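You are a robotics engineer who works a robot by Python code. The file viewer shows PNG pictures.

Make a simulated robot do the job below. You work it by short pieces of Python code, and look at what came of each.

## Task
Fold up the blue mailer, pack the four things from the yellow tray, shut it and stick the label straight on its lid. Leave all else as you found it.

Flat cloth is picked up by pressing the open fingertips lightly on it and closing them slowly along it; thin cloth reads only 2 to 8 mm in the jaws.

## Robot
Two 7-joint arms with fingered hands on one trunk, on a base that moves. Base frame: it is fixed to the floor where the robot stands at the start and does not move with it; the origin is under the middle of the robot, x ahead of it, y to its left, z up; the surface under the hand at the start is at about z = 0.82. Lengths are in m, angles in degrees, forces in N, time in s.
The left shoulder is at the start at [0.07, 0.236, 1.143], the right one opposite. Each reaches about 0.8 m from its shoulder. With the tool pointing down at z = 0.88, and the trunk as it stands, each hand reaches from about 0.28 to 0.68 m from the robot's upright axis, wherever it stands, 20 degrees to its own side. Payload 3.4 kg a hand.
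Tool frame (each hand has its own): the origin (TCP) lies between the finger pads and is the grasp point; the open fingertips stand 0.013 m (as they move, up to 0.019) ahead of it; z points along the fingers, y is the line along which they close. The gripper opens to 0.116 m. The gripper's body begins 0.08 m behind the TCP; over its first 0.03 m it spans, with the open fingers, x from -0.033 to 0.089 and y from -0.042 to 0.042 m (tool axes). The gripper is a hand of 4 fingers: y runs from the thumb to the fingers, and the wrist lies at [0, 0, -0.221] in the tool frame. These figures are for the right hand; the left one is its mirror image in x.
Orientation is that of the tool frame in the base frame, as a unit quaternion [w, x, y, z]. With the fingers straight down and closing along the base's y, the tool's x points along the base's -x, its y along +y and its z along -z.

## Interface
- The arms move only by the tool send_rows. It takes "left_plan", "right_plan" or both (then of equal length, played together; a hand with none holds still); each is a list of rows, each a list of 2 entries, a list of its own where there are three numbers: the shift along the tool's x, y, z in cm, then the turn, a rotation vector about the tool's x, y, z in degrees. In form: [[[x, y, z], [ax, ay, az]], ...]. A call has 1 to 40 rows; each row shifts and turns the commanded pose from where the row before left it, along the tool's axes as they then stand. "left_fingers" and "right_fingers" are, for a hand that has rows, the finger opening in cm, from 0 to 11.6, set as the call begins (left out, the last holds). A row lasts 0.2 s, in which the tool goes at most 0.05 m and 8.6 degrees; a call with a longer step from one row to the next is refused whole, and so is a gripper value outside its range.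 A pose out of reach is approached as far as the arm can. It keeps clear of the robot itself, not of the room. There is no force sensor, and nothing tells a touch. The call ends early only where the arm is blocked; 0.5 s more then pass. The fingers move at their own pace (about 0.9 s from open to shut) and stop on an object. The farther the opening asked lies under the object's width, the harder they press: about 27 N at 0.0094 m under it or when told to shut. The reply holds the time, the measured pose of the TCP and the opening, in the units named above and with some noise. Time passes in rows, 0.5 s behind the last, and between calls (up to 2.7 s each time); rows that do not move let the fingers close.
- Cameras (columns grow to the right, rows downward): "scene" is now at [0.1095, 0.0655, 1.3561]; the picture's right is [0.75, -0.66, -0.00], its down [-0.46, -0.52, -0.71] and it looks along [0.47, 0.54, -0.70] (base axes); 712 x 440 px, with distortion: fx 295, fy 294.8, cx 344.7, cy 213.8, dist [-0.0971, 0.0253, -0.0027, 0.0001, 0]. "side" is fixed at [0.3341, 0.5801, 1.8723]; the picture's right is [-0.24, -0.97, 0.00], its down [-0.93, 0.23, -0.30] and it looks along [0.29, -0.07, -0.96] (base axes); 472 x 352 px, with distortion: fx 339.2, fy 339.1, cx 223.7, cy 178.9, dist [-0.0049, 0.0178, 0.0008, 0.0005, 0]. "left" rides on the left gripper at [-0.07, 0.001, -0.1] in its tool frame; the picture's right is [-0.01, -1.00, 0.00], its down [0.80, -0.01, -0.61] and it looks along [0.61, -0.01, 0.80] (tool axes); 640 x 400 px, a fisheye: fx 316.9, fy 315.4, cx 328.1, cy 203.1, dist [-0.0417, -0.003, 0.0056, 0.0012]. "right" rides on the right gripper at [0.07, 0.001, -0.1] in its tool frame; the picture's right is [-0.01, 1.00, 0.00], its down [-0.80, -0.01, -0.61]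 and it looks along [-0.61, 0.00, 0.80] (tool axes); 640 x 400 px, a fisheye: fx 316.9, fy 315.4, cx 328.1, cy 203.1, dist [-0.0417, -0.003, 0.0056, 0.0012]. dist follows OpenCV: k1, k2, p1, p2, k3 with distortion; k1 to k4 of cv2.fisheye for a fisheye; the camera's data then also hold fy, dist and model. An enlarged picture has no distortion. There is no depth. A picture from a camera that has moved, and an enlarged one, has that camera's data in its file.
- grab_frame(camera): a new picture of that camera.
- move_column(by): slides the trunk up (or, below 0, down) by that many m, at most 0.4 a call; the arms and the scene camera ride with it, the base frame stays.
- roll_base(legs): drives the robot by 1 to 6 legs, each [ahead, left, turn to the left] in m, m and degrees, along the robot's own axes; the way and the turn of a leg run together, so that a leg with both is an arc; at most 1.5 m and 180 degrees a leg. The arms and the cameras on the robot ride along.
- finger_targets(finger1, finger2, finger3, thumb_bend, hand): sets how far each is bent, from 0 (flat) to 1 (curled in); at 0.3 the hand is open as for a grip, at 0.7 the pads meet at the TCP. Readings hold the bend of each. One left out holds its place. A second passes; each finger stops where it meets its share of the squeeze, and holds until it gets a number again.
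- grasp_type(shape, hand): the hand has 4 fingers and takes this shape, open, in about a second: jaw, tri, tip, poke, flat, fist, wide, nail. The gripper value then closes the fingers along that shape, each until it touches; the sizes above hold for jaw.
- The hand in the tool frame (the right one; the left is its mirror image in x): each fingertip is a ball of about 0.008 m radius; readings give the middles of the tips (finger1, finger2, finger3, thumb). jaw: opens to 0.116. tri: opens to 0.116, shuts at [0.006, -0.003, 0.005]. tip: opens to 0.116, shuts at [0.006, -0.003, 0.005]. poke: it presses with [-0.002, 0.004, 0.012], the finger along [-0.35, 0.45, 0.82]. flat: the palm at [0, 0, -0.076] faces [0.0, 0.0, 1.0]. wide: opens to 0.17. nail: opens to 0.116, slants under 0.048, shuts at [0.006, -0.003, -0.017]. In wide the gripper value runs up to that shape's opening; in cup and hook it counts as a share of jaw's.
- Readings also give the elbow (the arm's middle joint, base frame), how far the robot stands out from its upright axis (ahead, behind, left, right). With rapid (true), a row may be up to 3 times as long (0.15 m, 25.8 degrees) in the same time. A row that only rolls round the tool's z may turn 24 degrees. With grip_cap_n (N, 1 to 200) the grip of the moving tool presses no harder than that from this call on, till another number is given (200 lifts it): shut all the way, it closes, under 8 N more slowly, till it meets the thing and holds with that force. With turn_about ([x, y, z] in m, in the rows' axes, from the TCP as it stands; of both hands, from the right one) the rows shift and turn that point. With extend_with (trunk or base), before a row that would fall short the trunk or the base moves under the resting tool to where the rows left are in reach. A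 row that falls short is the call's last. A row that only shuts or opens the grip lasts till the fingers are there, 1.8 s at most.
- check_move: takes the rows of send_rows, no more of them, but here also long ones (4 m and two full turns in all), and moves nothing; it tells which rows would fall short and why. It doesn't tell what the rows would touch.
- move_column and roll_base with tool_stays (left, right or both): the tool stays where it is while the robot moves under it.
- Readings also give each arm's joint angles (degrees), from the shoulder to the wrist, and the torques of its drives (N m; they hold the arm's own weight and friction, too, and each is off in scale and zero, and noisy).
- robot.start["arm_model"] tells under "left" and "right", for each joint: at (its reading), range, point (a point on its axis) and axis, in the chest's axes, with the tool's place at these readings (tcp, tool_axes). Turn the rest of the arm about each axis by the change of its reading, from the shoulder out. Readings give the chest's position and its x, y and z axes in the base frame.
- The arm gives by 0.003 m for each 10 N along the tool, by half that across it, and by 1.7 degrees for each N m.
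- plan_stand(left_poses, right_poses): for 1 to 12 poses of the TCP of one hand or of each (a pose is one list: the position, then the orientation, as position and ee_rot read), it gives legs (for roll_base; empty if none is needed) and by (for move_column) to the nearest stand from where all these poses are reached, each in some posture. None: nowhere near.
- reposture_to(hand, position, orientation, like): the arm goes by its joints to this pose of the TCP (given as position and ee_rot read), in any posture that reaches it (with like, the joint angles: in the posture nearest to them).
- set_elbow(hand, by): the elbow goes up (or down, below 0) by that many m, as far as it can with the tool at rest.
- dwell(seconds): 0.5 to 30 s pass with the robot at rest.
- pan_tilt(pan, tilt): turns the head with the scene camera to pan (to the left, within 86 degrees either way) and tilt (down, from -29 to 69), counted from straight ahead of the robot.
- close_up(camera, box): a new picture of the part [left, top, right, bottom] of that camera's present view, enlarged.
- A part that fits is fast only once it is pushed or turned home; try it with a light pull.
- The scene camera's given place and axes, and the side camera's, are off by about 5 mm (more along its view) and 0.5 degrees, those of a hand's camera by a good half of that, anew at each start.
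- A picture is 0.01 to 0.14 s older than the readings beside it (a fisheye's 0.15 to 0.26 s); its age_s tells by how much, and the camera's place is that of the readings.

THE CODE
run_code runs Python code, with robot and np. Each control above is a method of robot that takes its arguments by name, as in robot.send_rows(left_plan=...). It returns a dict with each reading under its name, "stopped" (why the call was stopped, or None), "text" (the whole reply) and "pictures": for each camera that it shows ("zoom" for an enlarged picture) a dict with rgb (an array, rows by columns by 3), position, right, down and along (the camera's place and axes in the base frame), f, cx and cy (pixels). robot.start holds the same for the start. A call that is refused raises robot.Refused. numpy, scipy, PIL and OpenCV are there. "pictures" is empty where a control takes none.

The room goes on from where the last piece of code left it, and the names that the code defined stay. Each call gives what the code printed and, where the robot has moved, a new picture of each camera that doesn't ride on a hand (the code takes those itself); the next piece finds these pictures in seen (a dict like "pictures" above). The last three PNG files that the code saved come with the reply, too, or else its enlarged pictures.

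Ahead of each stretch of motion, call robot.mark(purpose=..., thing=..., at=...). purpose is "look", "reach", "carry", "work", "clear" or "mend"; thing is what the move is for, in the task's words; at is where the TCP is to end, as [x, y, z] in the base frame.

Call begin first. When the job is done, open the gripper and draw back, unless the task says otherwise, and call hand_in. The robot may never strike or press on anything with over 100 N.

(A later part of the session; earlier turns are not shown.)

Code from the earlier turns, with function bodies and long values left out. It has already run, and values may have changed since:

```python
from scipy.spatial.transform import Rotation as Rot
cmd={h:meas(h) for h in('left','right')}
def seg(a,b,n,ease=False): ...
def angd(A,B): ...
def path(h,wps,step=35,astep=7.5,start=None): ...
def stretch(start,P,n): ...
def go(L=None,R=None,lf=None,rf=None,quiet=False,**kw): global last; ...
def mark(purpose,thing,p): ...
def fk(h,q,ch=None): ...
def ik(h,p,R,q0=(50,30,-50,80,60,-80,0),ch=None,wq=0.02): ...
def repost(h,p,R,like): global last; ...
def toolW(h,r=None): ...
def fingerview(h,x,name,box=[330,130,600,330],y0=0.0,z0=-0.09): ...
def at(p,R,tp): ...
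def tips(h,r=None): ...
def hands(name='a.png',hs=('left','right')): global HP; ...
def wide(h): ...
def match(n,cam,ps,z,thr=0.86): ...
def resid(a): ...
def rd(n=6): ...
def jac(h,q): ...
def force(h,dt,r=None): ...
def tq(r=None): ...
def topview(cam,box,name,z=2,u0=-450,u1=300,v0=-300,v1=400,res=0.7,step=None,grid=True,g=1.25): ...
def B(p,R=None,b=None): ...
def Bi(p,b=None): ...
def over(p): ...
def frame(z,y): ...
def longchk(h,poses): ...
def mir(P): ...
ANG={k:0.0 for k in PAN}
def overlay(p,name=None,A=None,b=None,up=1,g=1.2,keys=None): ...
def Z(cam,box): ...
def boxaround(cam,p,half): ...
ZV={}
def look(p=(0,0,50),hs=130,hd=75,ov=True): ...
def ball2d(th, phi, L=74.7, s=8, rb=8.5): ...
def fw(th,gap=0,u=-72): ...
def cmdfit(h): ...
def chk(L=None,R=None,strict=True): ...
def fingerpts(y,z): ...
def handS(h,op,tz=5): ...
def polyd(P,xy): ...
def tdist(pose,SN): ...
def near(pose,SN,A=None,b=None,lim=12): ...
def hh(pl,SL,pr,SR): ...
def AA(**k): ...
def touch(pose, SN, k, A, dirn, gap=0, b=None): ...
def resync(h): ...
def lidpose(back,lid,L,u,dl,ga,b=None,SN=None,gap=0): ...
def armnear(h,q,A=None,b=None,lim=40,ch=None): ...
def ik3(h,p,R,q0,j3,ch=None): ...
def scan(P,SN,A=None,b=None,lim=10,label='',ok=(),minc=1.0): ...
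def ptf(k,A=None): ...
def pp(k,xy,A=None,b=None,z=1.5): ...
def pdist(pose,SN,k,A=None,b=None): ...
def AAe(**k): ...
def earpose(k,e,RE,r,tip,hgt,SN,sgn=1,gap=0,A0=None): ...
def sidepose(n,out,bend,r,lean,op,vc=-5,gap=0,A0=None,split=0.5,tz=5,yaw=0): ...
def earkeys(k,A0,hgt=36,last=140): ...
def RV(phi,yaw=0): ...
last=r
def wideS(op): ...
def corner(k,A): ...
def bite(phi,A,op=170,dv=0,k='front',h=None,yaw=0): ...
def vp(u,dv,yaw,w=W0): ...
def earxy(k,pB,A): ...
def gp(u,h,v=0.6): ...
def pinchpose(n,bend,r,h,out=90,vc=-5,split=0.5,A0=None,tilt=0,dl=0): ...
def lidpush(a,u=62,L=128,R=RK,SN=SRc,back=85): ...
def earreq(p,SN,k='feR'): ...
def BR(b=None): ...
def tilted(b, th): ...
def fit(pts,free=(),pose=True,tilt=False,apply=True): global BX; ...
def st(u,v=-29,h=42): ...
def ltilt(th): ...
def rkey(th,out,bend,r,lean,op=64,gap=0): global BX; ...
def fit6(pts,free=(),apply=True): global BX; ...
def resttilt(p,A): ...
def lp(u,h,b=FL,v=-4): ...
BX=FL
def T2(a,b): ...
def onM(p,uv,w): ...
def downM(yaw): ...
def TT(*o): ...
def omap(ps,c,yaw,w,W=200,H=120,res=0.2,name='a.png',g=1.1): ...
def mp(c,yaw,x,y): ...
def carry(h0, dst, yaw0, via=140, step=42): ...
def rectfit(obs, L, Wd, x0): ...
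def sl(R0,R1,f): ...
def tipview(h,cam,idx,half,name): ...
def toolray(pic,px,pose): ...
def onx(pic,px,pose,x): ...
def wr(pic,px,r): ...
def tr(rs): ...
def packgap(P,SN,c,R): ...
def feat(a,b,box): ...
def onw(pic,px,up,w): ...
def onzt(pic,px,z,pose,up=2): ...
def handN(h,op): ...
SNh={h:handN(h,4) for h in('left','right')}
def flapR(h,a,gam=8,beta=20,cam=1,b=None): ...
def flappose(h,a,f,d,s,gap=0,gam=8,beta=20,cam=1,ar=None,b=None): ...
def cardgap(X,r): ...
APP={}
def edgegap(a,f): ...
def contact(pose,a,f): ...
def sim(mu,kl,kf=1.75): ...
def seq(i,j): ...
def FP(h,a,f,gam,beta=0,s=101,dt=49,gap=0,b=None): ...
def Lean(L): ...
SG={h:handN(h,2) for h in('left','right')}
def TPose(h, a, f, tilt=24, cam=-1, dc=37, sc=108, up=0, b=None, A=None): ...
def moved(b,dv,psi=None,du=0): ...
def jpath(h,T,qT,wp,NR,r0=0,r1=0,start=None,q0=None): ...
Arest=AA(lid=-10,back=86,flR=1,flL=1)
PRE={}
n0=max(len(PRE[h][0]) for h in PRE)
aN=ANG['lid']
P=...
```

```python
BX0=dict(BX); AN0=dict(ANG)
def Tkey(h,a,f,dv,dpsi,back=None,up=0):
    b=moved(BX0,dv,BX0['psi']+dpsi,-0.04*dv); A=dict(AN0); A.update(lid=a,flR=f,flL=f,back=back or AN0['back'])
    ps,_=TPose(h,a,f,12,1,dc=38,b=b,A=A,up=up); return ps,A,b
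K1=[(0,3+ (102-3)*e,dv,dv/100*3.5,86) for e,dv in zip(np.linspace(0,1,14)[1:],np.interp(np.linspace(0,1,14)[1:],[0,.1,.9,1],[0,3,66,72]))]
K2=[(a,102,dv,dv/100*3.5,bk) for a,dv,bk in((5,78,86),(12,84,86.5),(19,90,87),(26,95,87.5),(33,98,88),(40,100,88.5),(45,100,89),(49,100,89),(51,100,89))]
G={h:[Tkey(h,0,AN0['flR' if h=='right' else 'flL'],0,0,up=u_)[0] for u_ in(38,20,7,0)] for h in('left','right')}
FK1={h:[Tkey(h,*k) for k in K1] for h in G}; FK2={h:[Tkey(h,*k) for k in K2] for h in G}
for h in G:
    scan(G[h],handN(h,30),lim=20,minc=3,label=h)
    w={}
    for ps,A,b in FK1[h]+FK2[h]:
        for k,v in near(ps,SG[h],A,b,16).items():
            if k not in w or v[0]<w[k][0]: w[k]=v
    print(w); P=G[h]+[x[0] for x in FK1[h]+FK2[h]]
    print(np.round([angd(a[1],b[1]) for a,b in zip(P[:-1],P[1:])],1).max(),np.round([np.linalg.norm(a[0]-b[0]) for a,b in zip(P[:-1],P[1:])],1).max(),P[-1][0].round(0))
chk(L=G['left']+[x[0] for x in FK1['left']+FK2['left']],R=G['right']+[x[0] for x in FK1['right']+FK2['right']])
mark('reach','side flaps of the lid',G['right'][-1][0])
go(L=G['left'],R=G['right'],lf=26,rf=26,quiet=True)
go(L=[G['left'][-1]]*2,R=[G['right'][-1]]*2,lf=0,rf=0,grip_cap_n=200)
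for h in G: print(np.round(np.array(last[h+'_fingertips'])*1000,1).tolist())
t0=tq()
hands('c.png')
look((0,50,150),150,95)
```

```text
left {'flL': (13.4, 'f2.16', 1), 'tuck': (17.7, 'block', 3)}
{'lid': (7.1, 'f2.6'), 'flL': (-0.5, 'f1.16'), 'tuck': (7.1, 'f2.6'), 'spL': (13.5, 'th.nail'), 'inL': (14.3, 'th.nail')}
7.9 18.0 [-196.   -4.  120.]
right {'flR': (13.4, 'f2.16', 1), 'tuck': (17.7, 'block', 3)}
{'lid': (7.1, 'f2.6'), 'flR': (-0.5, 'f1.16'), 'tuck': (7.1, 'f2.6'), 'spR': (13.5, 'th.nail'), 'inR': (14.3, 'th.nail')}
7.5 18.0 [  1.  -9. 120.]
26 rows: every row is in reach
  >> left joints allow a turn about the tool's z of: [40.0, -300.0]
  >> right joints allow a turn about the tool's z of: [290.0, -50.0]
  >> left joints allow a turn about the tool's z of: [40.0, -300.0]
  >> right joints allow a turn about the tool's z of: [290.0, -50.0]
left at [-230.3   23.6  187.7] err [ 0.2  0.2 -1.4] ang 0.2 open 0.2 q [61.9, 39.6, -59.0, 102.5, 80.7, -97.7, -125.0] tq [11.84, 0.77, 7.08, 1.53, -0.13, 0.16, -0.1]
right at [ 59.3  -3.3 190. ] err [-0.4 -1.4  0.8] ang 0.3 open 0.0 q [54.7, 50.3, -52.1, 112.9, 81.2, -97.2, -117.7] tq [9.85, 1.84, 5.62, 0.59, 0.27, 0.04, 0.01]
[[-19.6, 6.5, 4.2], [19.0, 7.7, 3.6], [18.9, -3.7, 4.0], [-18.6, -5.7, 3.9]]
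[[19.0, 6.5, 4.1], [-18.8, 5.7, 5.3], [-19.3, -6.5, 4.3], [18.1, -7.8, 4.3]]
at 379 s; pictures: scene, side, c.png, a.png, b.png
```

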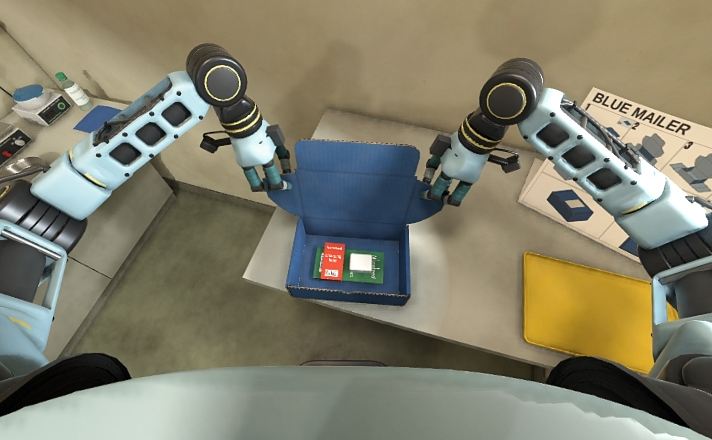

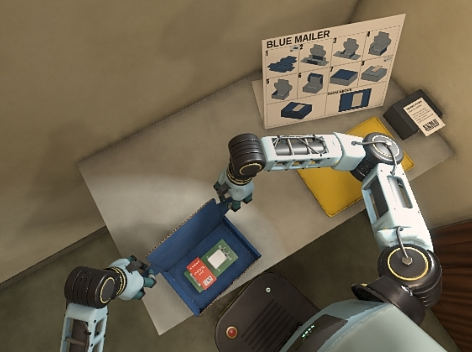

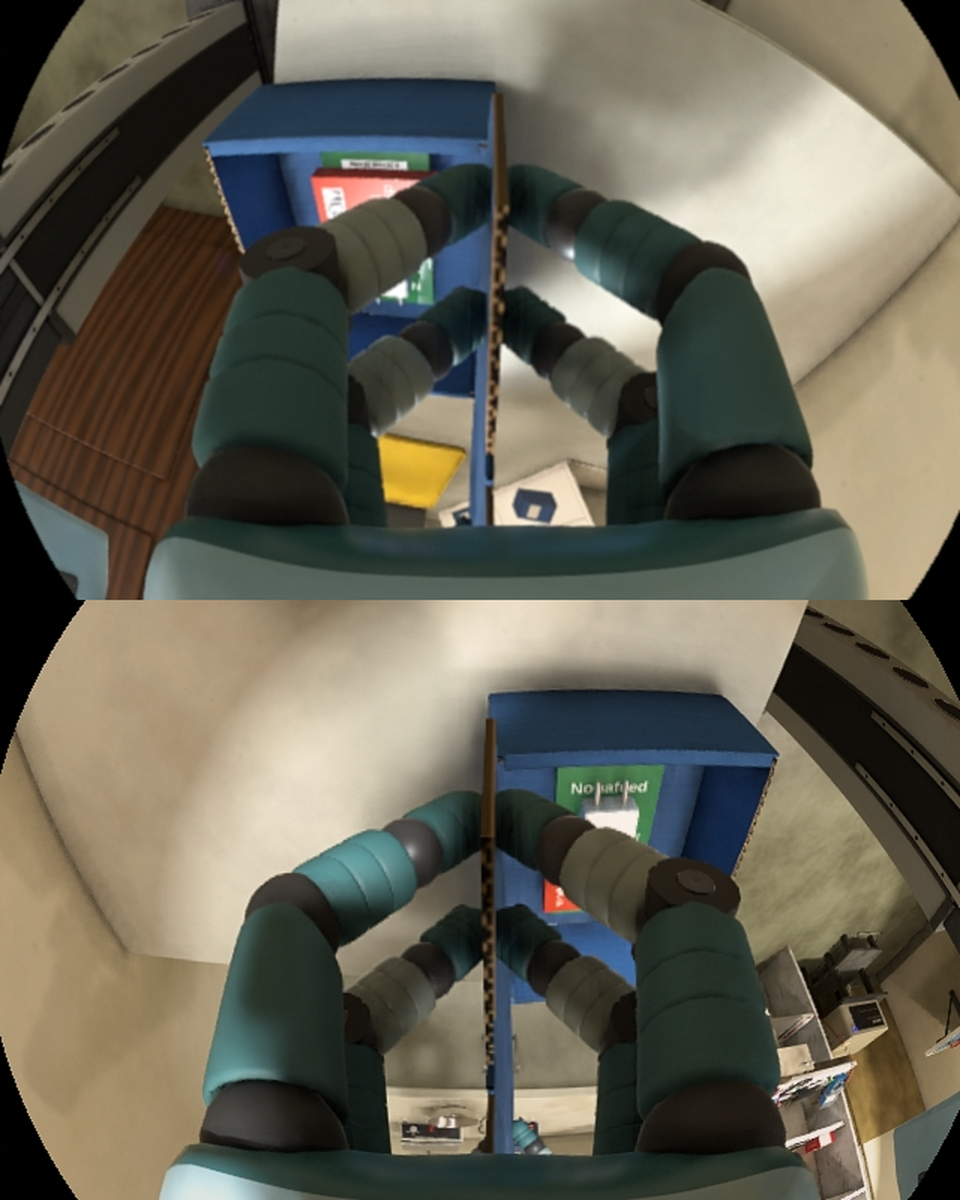

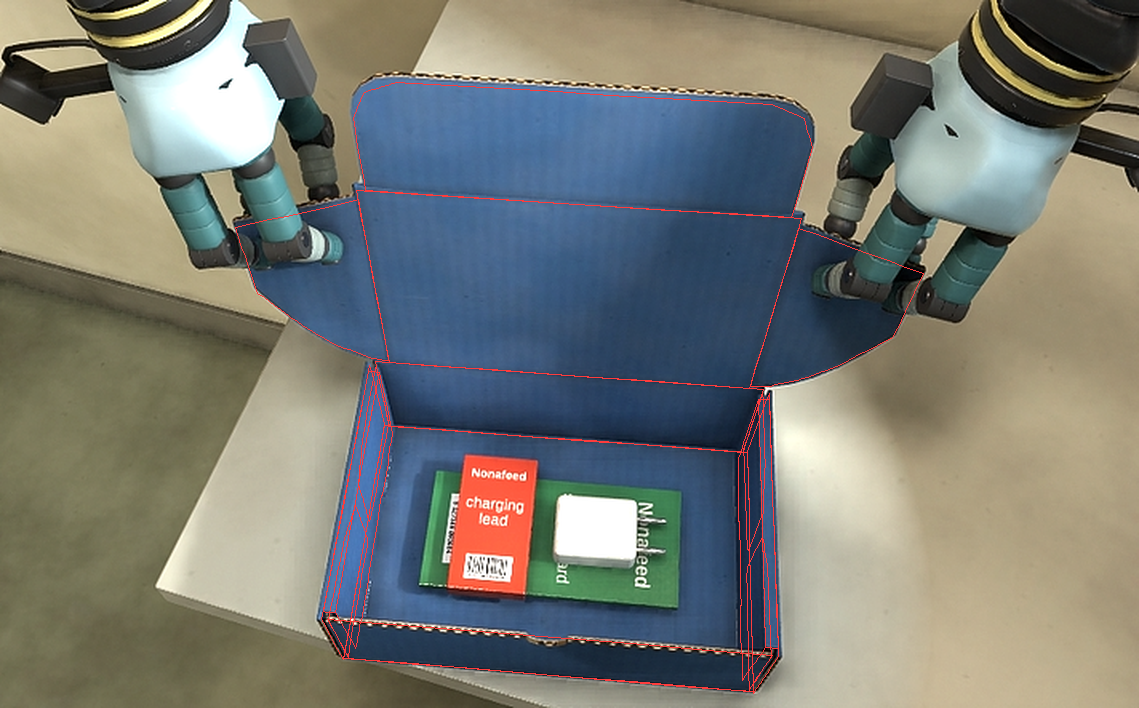

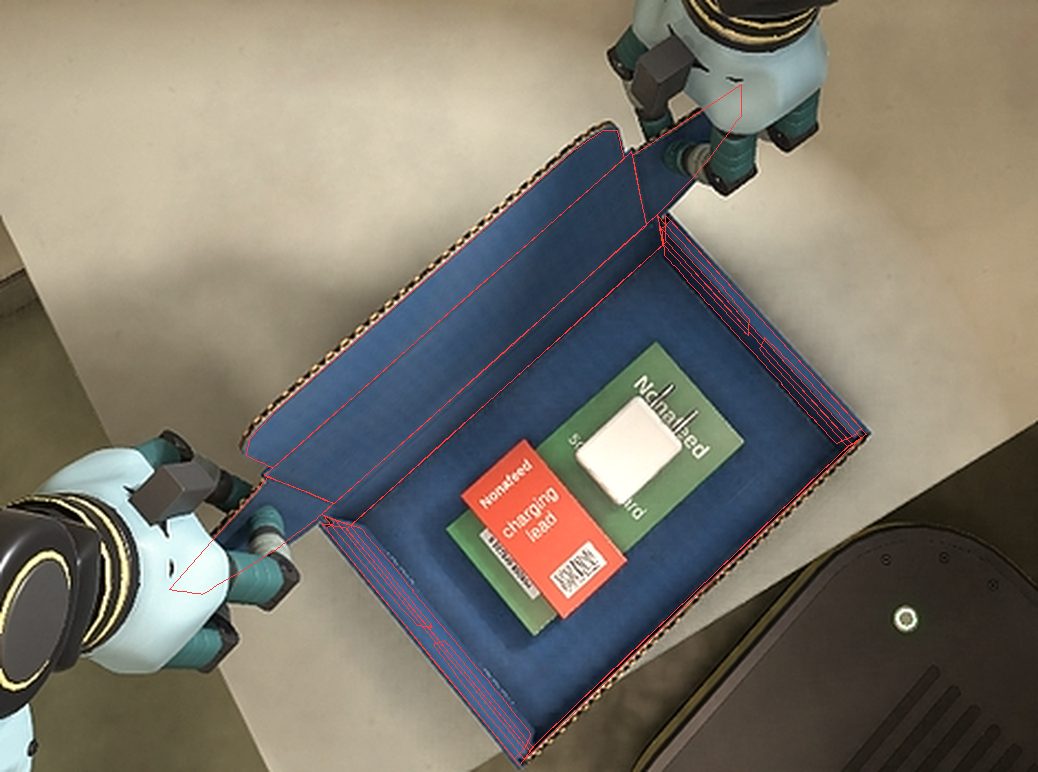

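```python
import inspect
print(K1); print(K2)
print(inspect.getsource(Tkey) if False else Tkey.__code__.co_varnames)
for h in ('left','right'):
    print(h,[ (np.round(x[0][0],0).tolist(), x[1].get('lid'),x[1].get('flL'),x[1].get('flR')) for x in FK1[h]])
print(BX, ANG)
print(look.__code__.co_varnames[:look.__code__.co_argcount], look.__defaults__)
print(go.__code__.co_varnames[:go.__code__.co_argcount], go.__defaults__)
look([0,60,100])
```

```text
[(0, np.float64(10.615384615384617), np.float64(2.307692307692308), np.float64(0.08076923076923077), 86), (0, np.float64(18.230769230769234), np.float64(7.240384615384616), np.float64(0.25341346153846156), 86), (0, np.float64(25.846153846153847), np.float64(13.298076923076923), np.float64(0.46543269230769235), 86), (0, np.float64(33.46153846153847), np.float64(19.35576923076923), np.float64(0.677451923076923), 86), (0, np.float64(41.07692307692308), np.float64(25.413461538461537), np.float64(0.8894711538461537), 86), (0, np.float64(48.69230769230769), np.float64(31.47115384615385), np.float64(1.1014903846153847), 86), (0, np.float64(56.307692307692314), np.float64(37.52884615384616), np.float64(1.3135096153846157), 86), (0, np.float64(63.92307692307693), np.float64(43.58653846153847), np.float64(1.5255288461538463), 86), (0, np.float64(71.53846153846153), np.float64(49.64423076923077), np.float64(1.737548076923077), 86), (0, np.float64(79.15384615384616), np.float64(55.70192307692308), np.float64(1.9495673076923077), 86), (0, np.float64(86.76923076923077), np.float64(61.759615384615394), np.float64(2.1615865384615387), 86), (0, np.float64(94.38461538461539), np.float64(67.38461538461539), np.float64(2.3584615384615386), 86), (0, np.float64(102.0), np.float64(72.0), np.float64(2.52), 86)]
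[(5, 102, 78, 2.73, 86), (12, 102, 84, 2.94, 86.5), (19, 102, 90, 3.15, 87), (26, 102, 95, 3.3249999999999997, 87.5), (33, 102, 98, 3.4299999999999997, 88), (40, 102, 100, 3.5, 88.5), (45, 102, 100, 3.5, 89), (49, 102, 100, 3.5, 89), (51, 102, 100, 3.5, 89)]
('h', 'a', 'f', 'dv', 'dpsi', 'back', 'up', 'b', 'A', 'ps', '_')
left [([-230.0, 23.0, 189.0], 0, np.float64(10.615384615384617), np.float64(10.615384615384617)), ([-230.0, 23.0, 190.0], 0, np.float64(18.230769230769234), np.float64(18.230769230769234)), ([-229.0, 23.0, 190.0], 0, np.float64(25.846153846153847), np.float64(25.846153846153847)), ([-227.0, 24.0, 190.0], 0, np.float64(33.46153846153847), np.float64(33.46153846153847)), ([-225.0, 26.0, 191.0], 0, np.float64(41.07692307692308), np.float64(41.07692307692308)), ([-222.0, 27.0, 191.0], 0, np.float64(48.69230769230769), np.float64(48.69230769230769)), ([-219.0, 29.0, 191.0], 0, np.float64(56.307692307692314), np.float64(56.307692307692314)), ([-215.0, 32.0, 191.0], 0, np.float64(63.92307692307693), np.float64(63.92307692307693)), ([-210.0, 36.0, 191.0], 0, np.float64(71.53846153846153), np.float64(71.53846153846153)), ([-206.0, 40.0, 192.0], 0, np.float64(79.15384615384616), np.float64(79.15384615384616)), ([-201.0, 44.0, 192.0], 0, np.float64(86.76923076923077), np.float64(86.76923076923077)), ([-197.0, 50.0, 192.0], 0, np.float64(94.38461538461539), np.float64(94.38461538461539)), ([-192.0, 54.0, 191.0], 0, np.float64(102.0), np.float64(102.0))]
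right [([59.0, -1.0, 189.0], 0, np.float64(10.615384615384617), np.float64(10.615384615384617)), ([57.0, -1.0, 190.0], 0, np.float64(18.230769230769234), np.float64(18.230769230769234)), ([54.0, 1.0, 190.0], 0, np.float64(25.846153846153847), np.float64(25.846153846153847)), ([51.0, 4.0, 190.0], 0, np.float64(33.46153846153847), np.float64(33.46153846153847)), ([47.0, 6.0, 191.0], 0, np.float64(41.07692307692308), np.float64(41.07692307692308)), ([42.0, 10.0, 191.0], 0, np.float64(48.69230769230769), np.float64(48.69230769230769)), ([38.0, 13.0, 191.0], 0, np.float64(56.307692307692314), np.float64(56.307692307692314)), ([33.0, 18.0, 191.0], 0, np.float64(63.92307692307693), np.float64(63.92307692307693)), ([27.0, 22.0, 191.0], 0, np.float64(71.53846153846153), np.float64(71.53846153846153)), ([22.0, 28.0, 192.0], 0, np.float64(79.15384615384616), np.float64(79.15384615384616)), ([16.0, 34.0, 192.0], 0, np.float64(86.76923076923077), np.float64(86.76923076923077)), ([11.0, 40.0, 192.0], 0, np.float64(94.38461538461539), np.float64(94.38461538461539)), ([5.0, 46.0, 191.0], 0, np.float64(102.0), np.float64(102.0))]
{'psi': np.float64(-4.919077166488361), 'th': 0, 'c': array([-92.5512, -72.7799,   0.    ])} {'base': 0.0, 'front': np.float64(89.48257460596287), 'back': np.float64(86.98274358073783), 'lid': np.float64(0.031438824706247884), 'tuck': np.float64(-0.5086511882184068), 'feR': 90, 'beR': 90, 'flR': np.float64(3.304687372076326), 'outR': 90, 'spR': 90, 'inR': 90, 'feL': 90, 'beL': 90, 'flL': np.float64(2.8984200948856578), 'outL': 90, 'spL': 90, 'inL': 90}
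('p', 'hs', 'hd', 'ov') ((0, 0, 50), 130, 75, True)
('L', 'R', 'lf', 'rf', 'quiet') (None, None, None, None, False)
at 379 s; pictures: a.png, b.png
```

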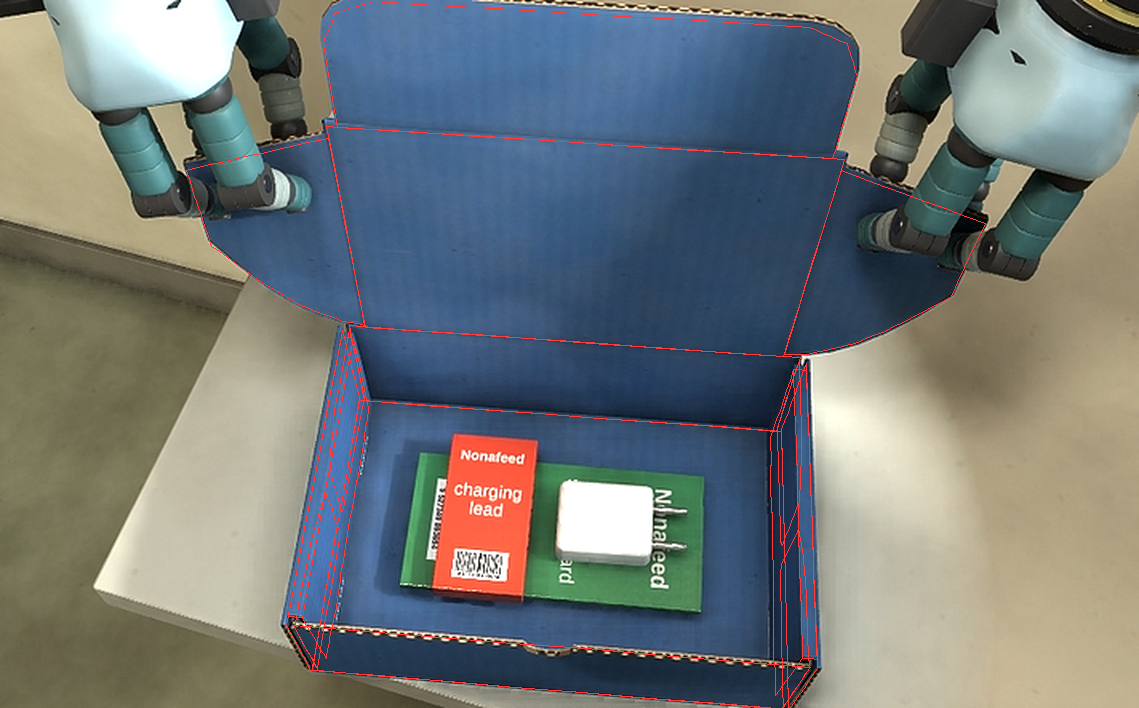

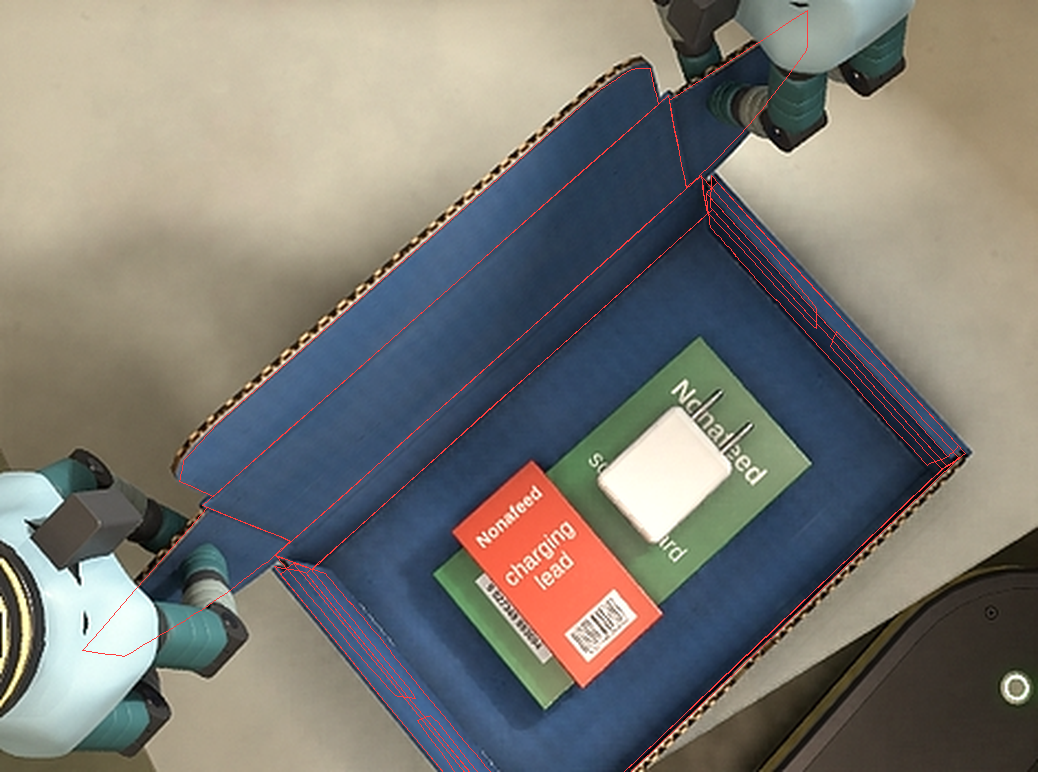

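```python
mark("work","side flaps of the mailer's lid",FK1['left'][-1][0][0])
go(L=[x[0] for x in FK1['left'][:6]],R=[x[0] for x in FK1['right'][:6]])
_,A,b=FK1['left'][5]
BX=b; ANG.update(A)
t1=tq()
for h in ('left','right'): print(h, force(h,t1[h]-t0[h]))
look([0,60,100])
```

```text
>> left joints allow a turn about the tool's z of: [100.0, -250.0]
  >> right joints allow a turn about the tool's z of: [250.0, -100.0]
left at [-223.8   28.   190.4] err [-1.9  0.7 -0.5] ang 0.3 open 0.2 q [61.2, 39.0, -59.5, 108.7, 71.6, -97.6, -73.3] tq [11.54, -1.55, 7.03, 2.93, 0.35, 1.17, -0.11]
right at [ 41.8   7.2 193. ] err [-0.5 -2.4  2.1] ang 0.2 open 0.0 q [56.1, 46.2, -54.1, 115.8, 71.8, -98.7, -68.4] tq [10.19, -1.01, 5.66, 1.88, 0.54, 1.24, -0.04]
left [-5.3 -0.1  0.3]
right [ 5.6 -1.6  0.1]
at 381 s; pictures: scene, side, a.png, b.png
```

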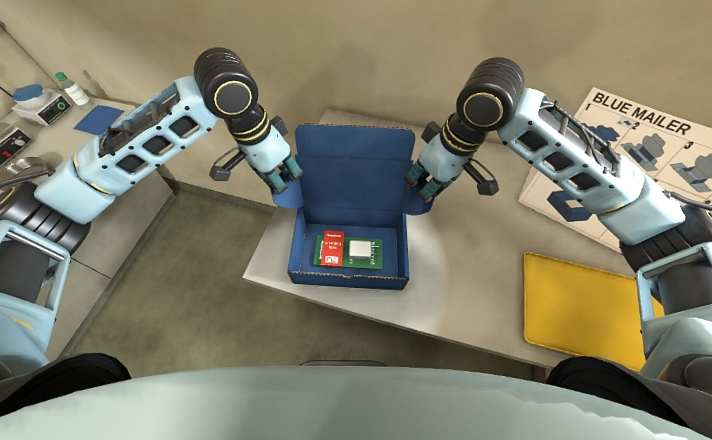

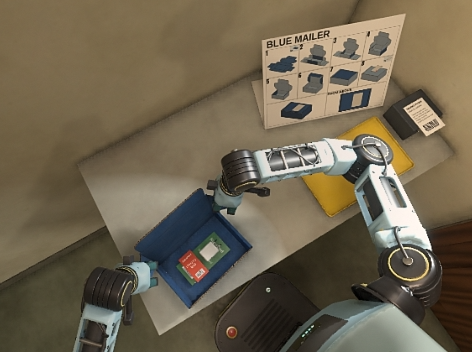

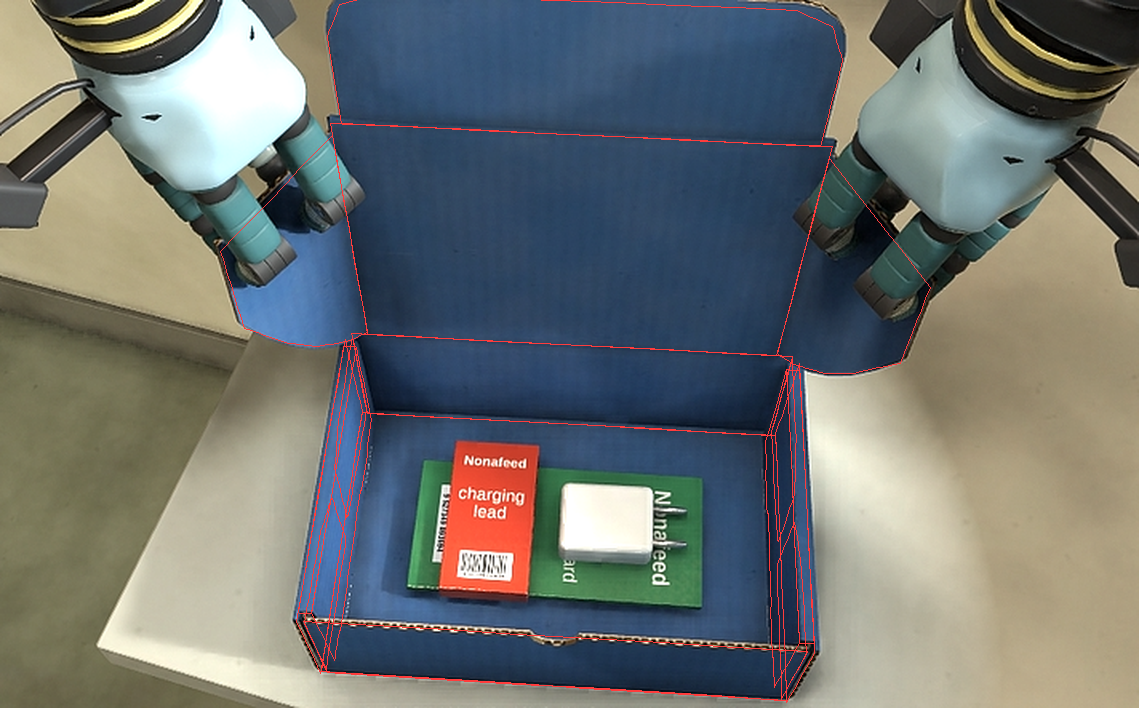

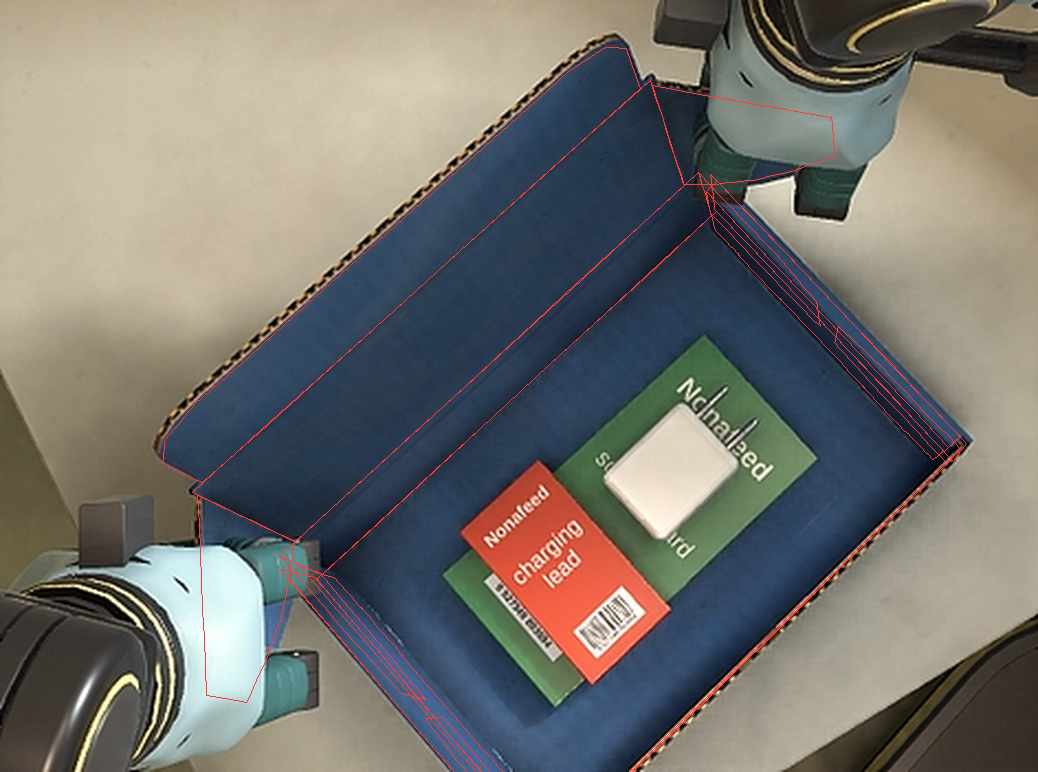

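```python
go(L=[x[0] for x in FK1['left'][6:]],R=[x[0] for x in FK1['right'][6:]])
_,A,b=FK1['left'][-1]
BX=b; ANG.update(A)
t1=tq()
for h in ('left','right'): print(h, force(h,t1[h]-t0[h]))
look([0,60,100])
```

```text
>> left joints allow a turn about the tool's z of: [160.0, -190.0]
  >> right joints allow a turn about the tool's z of: [190.0, -160.0]
left at [-191.7   53.4  191.3] err [ 0.1 -0.9 -0.2] ang 0.4 open 0.2 q [67.5, 26.1, -66.0, 98.7, 63.0, -104.5, -16.1] tq [13.35, -3.18, 6.69, 3.01, 0.1, 1.12, -0.16]
right at [  5.6  43.1 192.5] err [ 0.4 -3.   1. ] ang 0.4 open 0.0 q [67.0, 32.2, -65.6, 104.0, 64.7, -104.3, -12.8] tq [11.42, -2.67, 6.07, 1.55, 0.3, 1.12, -0.07]
left [-5.  -0.4 -0.9]
right [ 5.1 -1.6 -1.7]
at 383 s; pictures: scene, side, a.png, b.png
```

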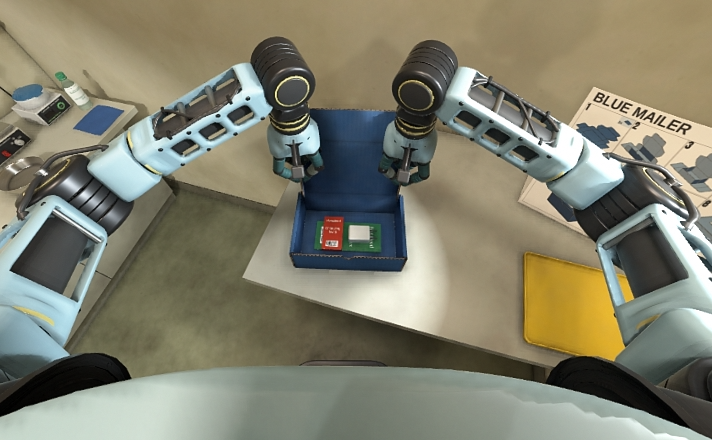

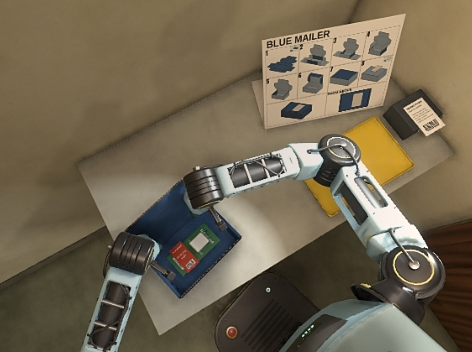

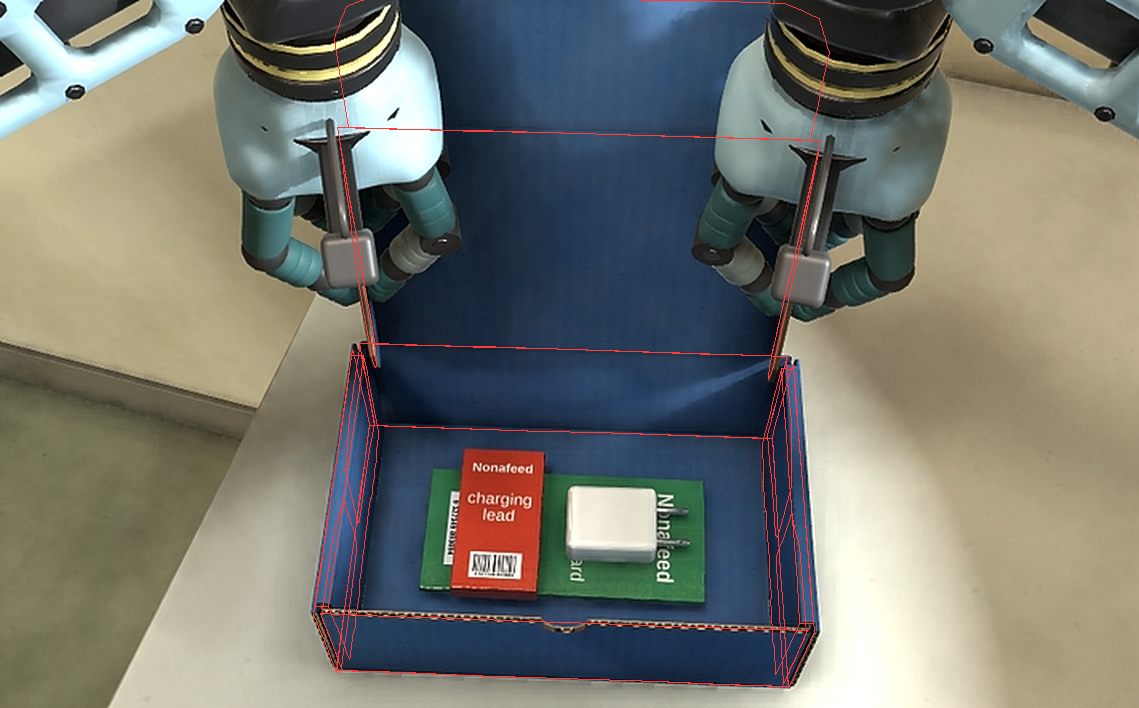

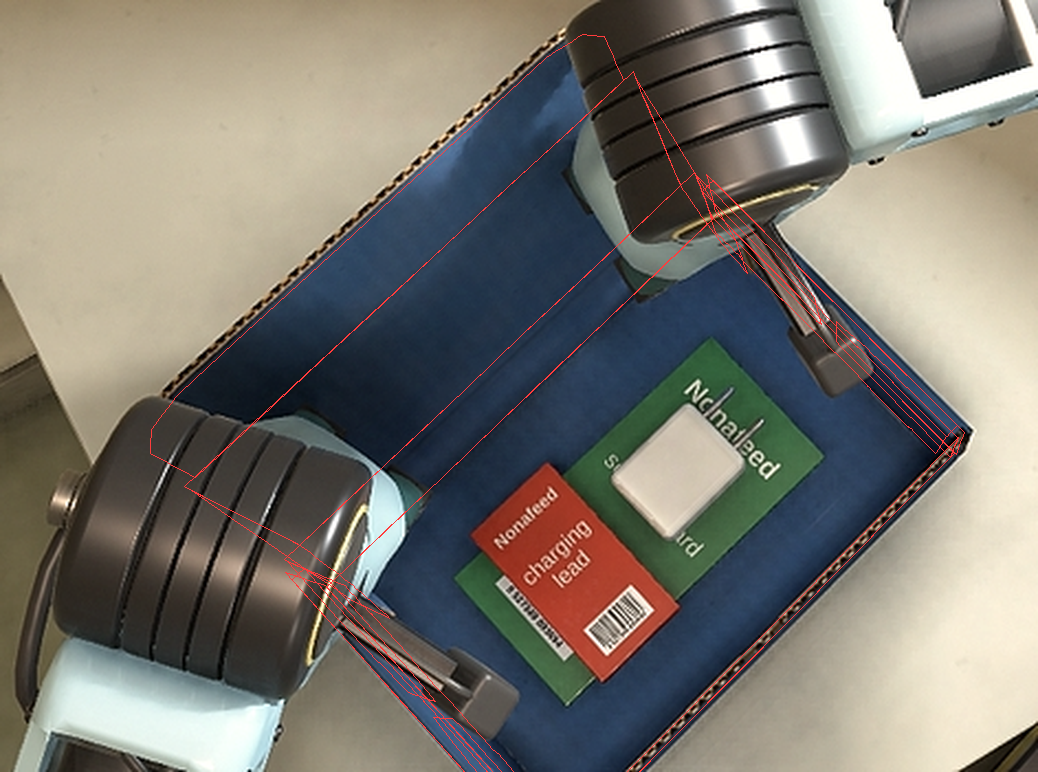

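```python
mark("work","lid of the mailer",FK2['left'][-1][0][0])
go(L=[x[0] for x in FK2['left'][:6]],R=[x[0] for x in FK2['right'][:6]])
_,A,b=FK2['left'][5]
BX=b; ANG.update(A)
t1=tq()
for h in ('left','right'): print(h, force(h,t1[h]-t0[h]))
look([0,20,100])
```

```text
>> left joints allow a turn about the tool's z of: [240.0, -230.0]
  >> right joints allow a turn about the tool's z of: [230.0, -240.0]
left at [-196.     7.2  142.2] err [-0.4 -0.5  1.1] ang 0.3 open 0.2 q [53.9, 38.9, -89.0, 131.2, 4.0, -94.0, 10.9] tq [7.18, -1.46, 4.49, 3.84, -0.33, 1.04, -0.13]
right at [  1.3  -0.8 143.7] err [-0.1 -3.6  2.6] ang 0.7 open 0.0 q [53.2, 43.1, -89.2, 134.0, 3.1, -94.1, 12.4] tq [6.94, -2.09, 3.83, 3.59, -0.43, 1.27, -0.05]
left [-4.1  3.7 -1. ]
right [ 6.   3.4 -3.8]
at 385 s; pictures: scene, side, a.png, b.png
```

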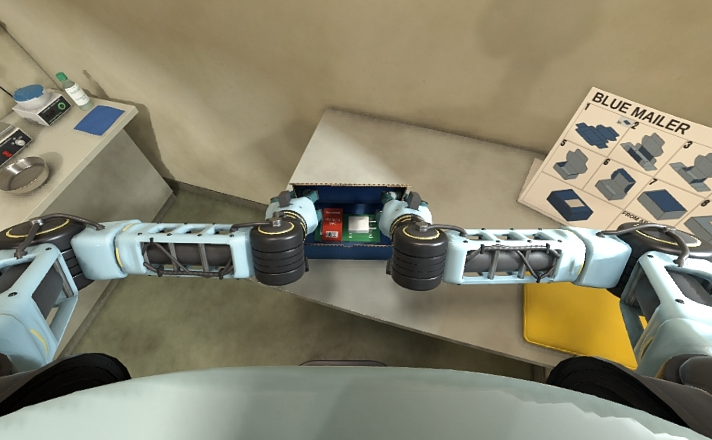

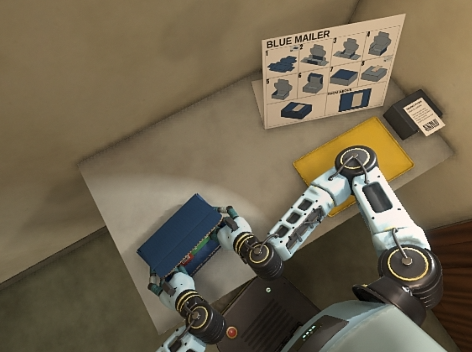

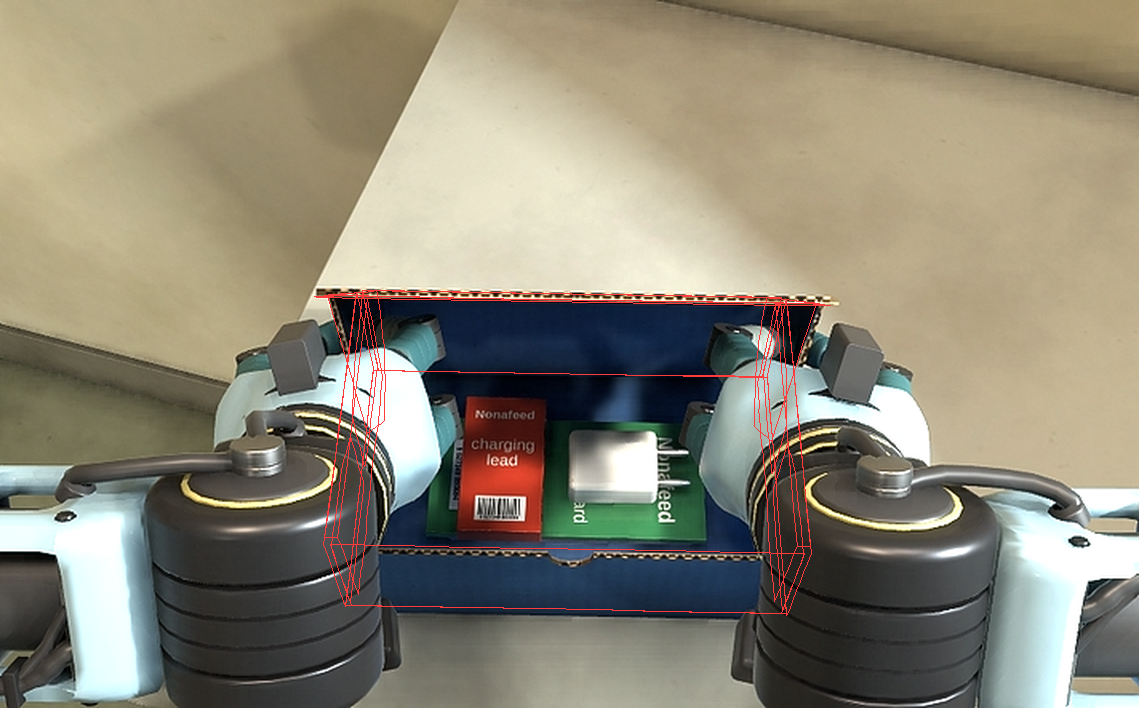

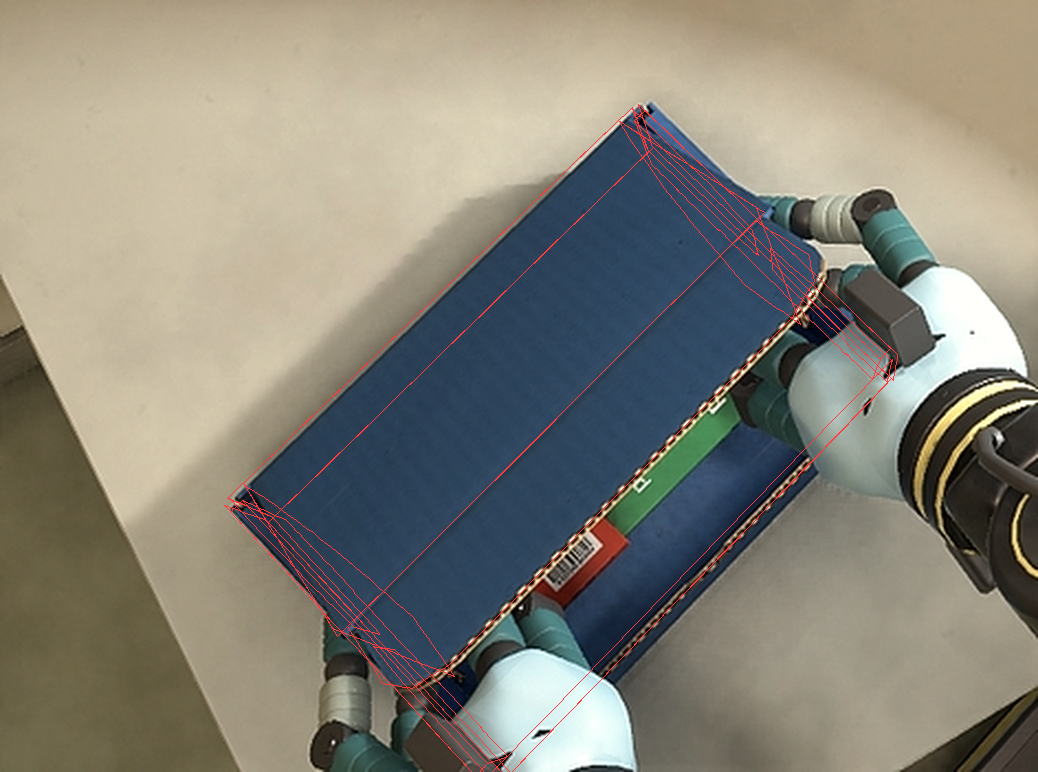

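```python
H=hands('h.png')
print(type(H))
```

```text
<class 'NoneType'>
at 385 s; pictures: h.png
```

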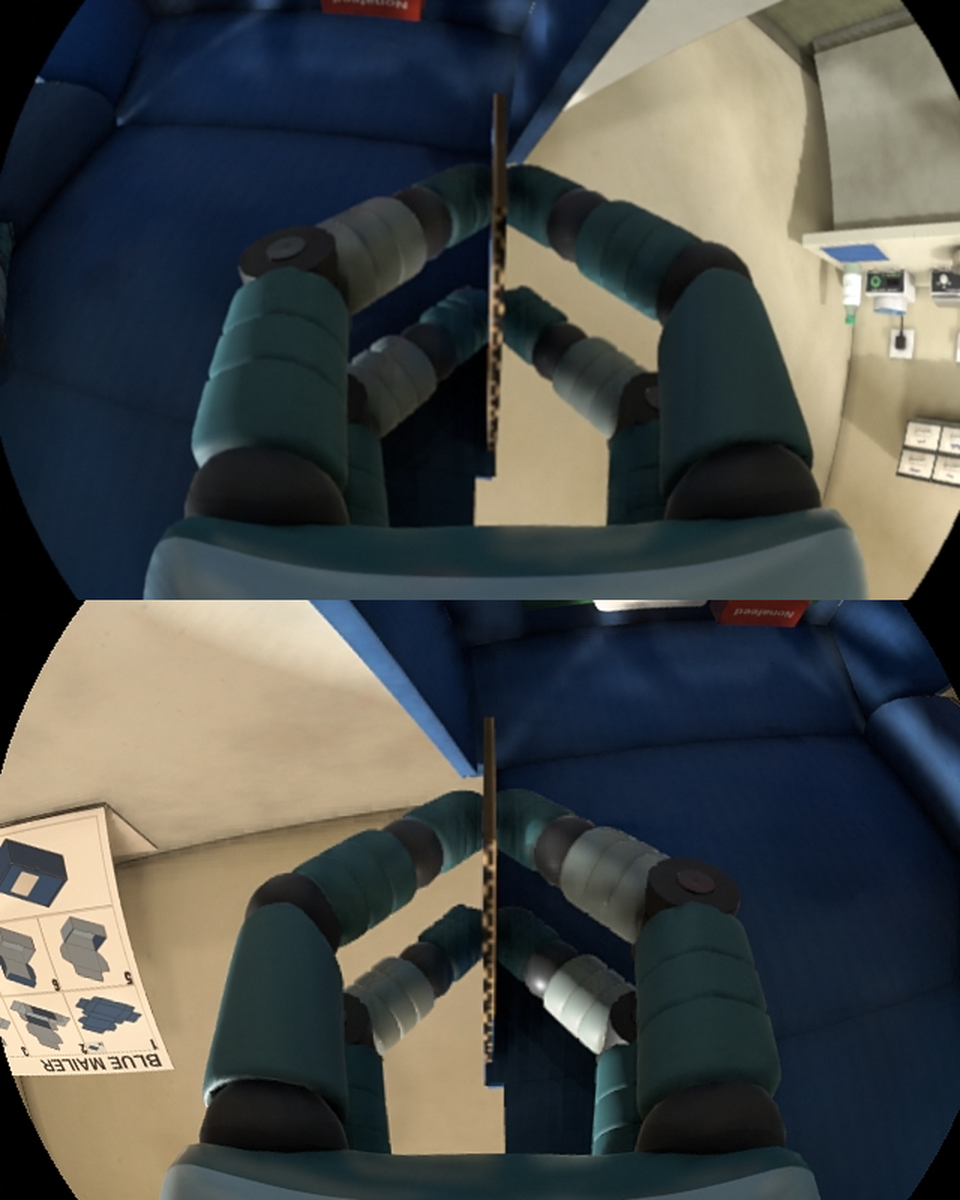

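```python
go(L=[x[0] for x in FK2['left'][6:]],R=[x[0] for x in FK2['right'][6:]])
_,A,b=FK2['left'][-1]
BX=b; ANG.update(A)
t1=tq()
for h in ('left','right'): print(h, force(h,t1[h]-t0[h]))
look([0,0,100]); hands('h.png')
```

```text
>> left joints allow a turn about the tool's z of: [240.0, -220.0]
  >> right joints allow a turn about the tool's z of: [220.0, -240.0]
left at [-195.7   -3.9  120.7] err [ 0.2 -0.1  0.8] ang 0.5 open 0.2 q [50.0, 38.1, -99.8, 128.4, -17.7, -93.9, 19.1] tq [6.49, -2.52, 3.63, 3.72, -0.26, 1.0, -0.17]
right at [  1.5 -12.6 121.6] err [ 0.3 -3.9  1.7] ang 0.7 open 0.0 q [49.2, 41.9, -100.0, 130.9, -19.2, -94.2, 20.2] tq [5.9, -2.79, 3.4, 3.66, -0.66, 0.95, -0.06]
left [-3.7  8.8 -2.2]
right [ 5.1  8.9 -6.3]
at 386 s; pictures: scene, side, a.png, b.png, h.png
```

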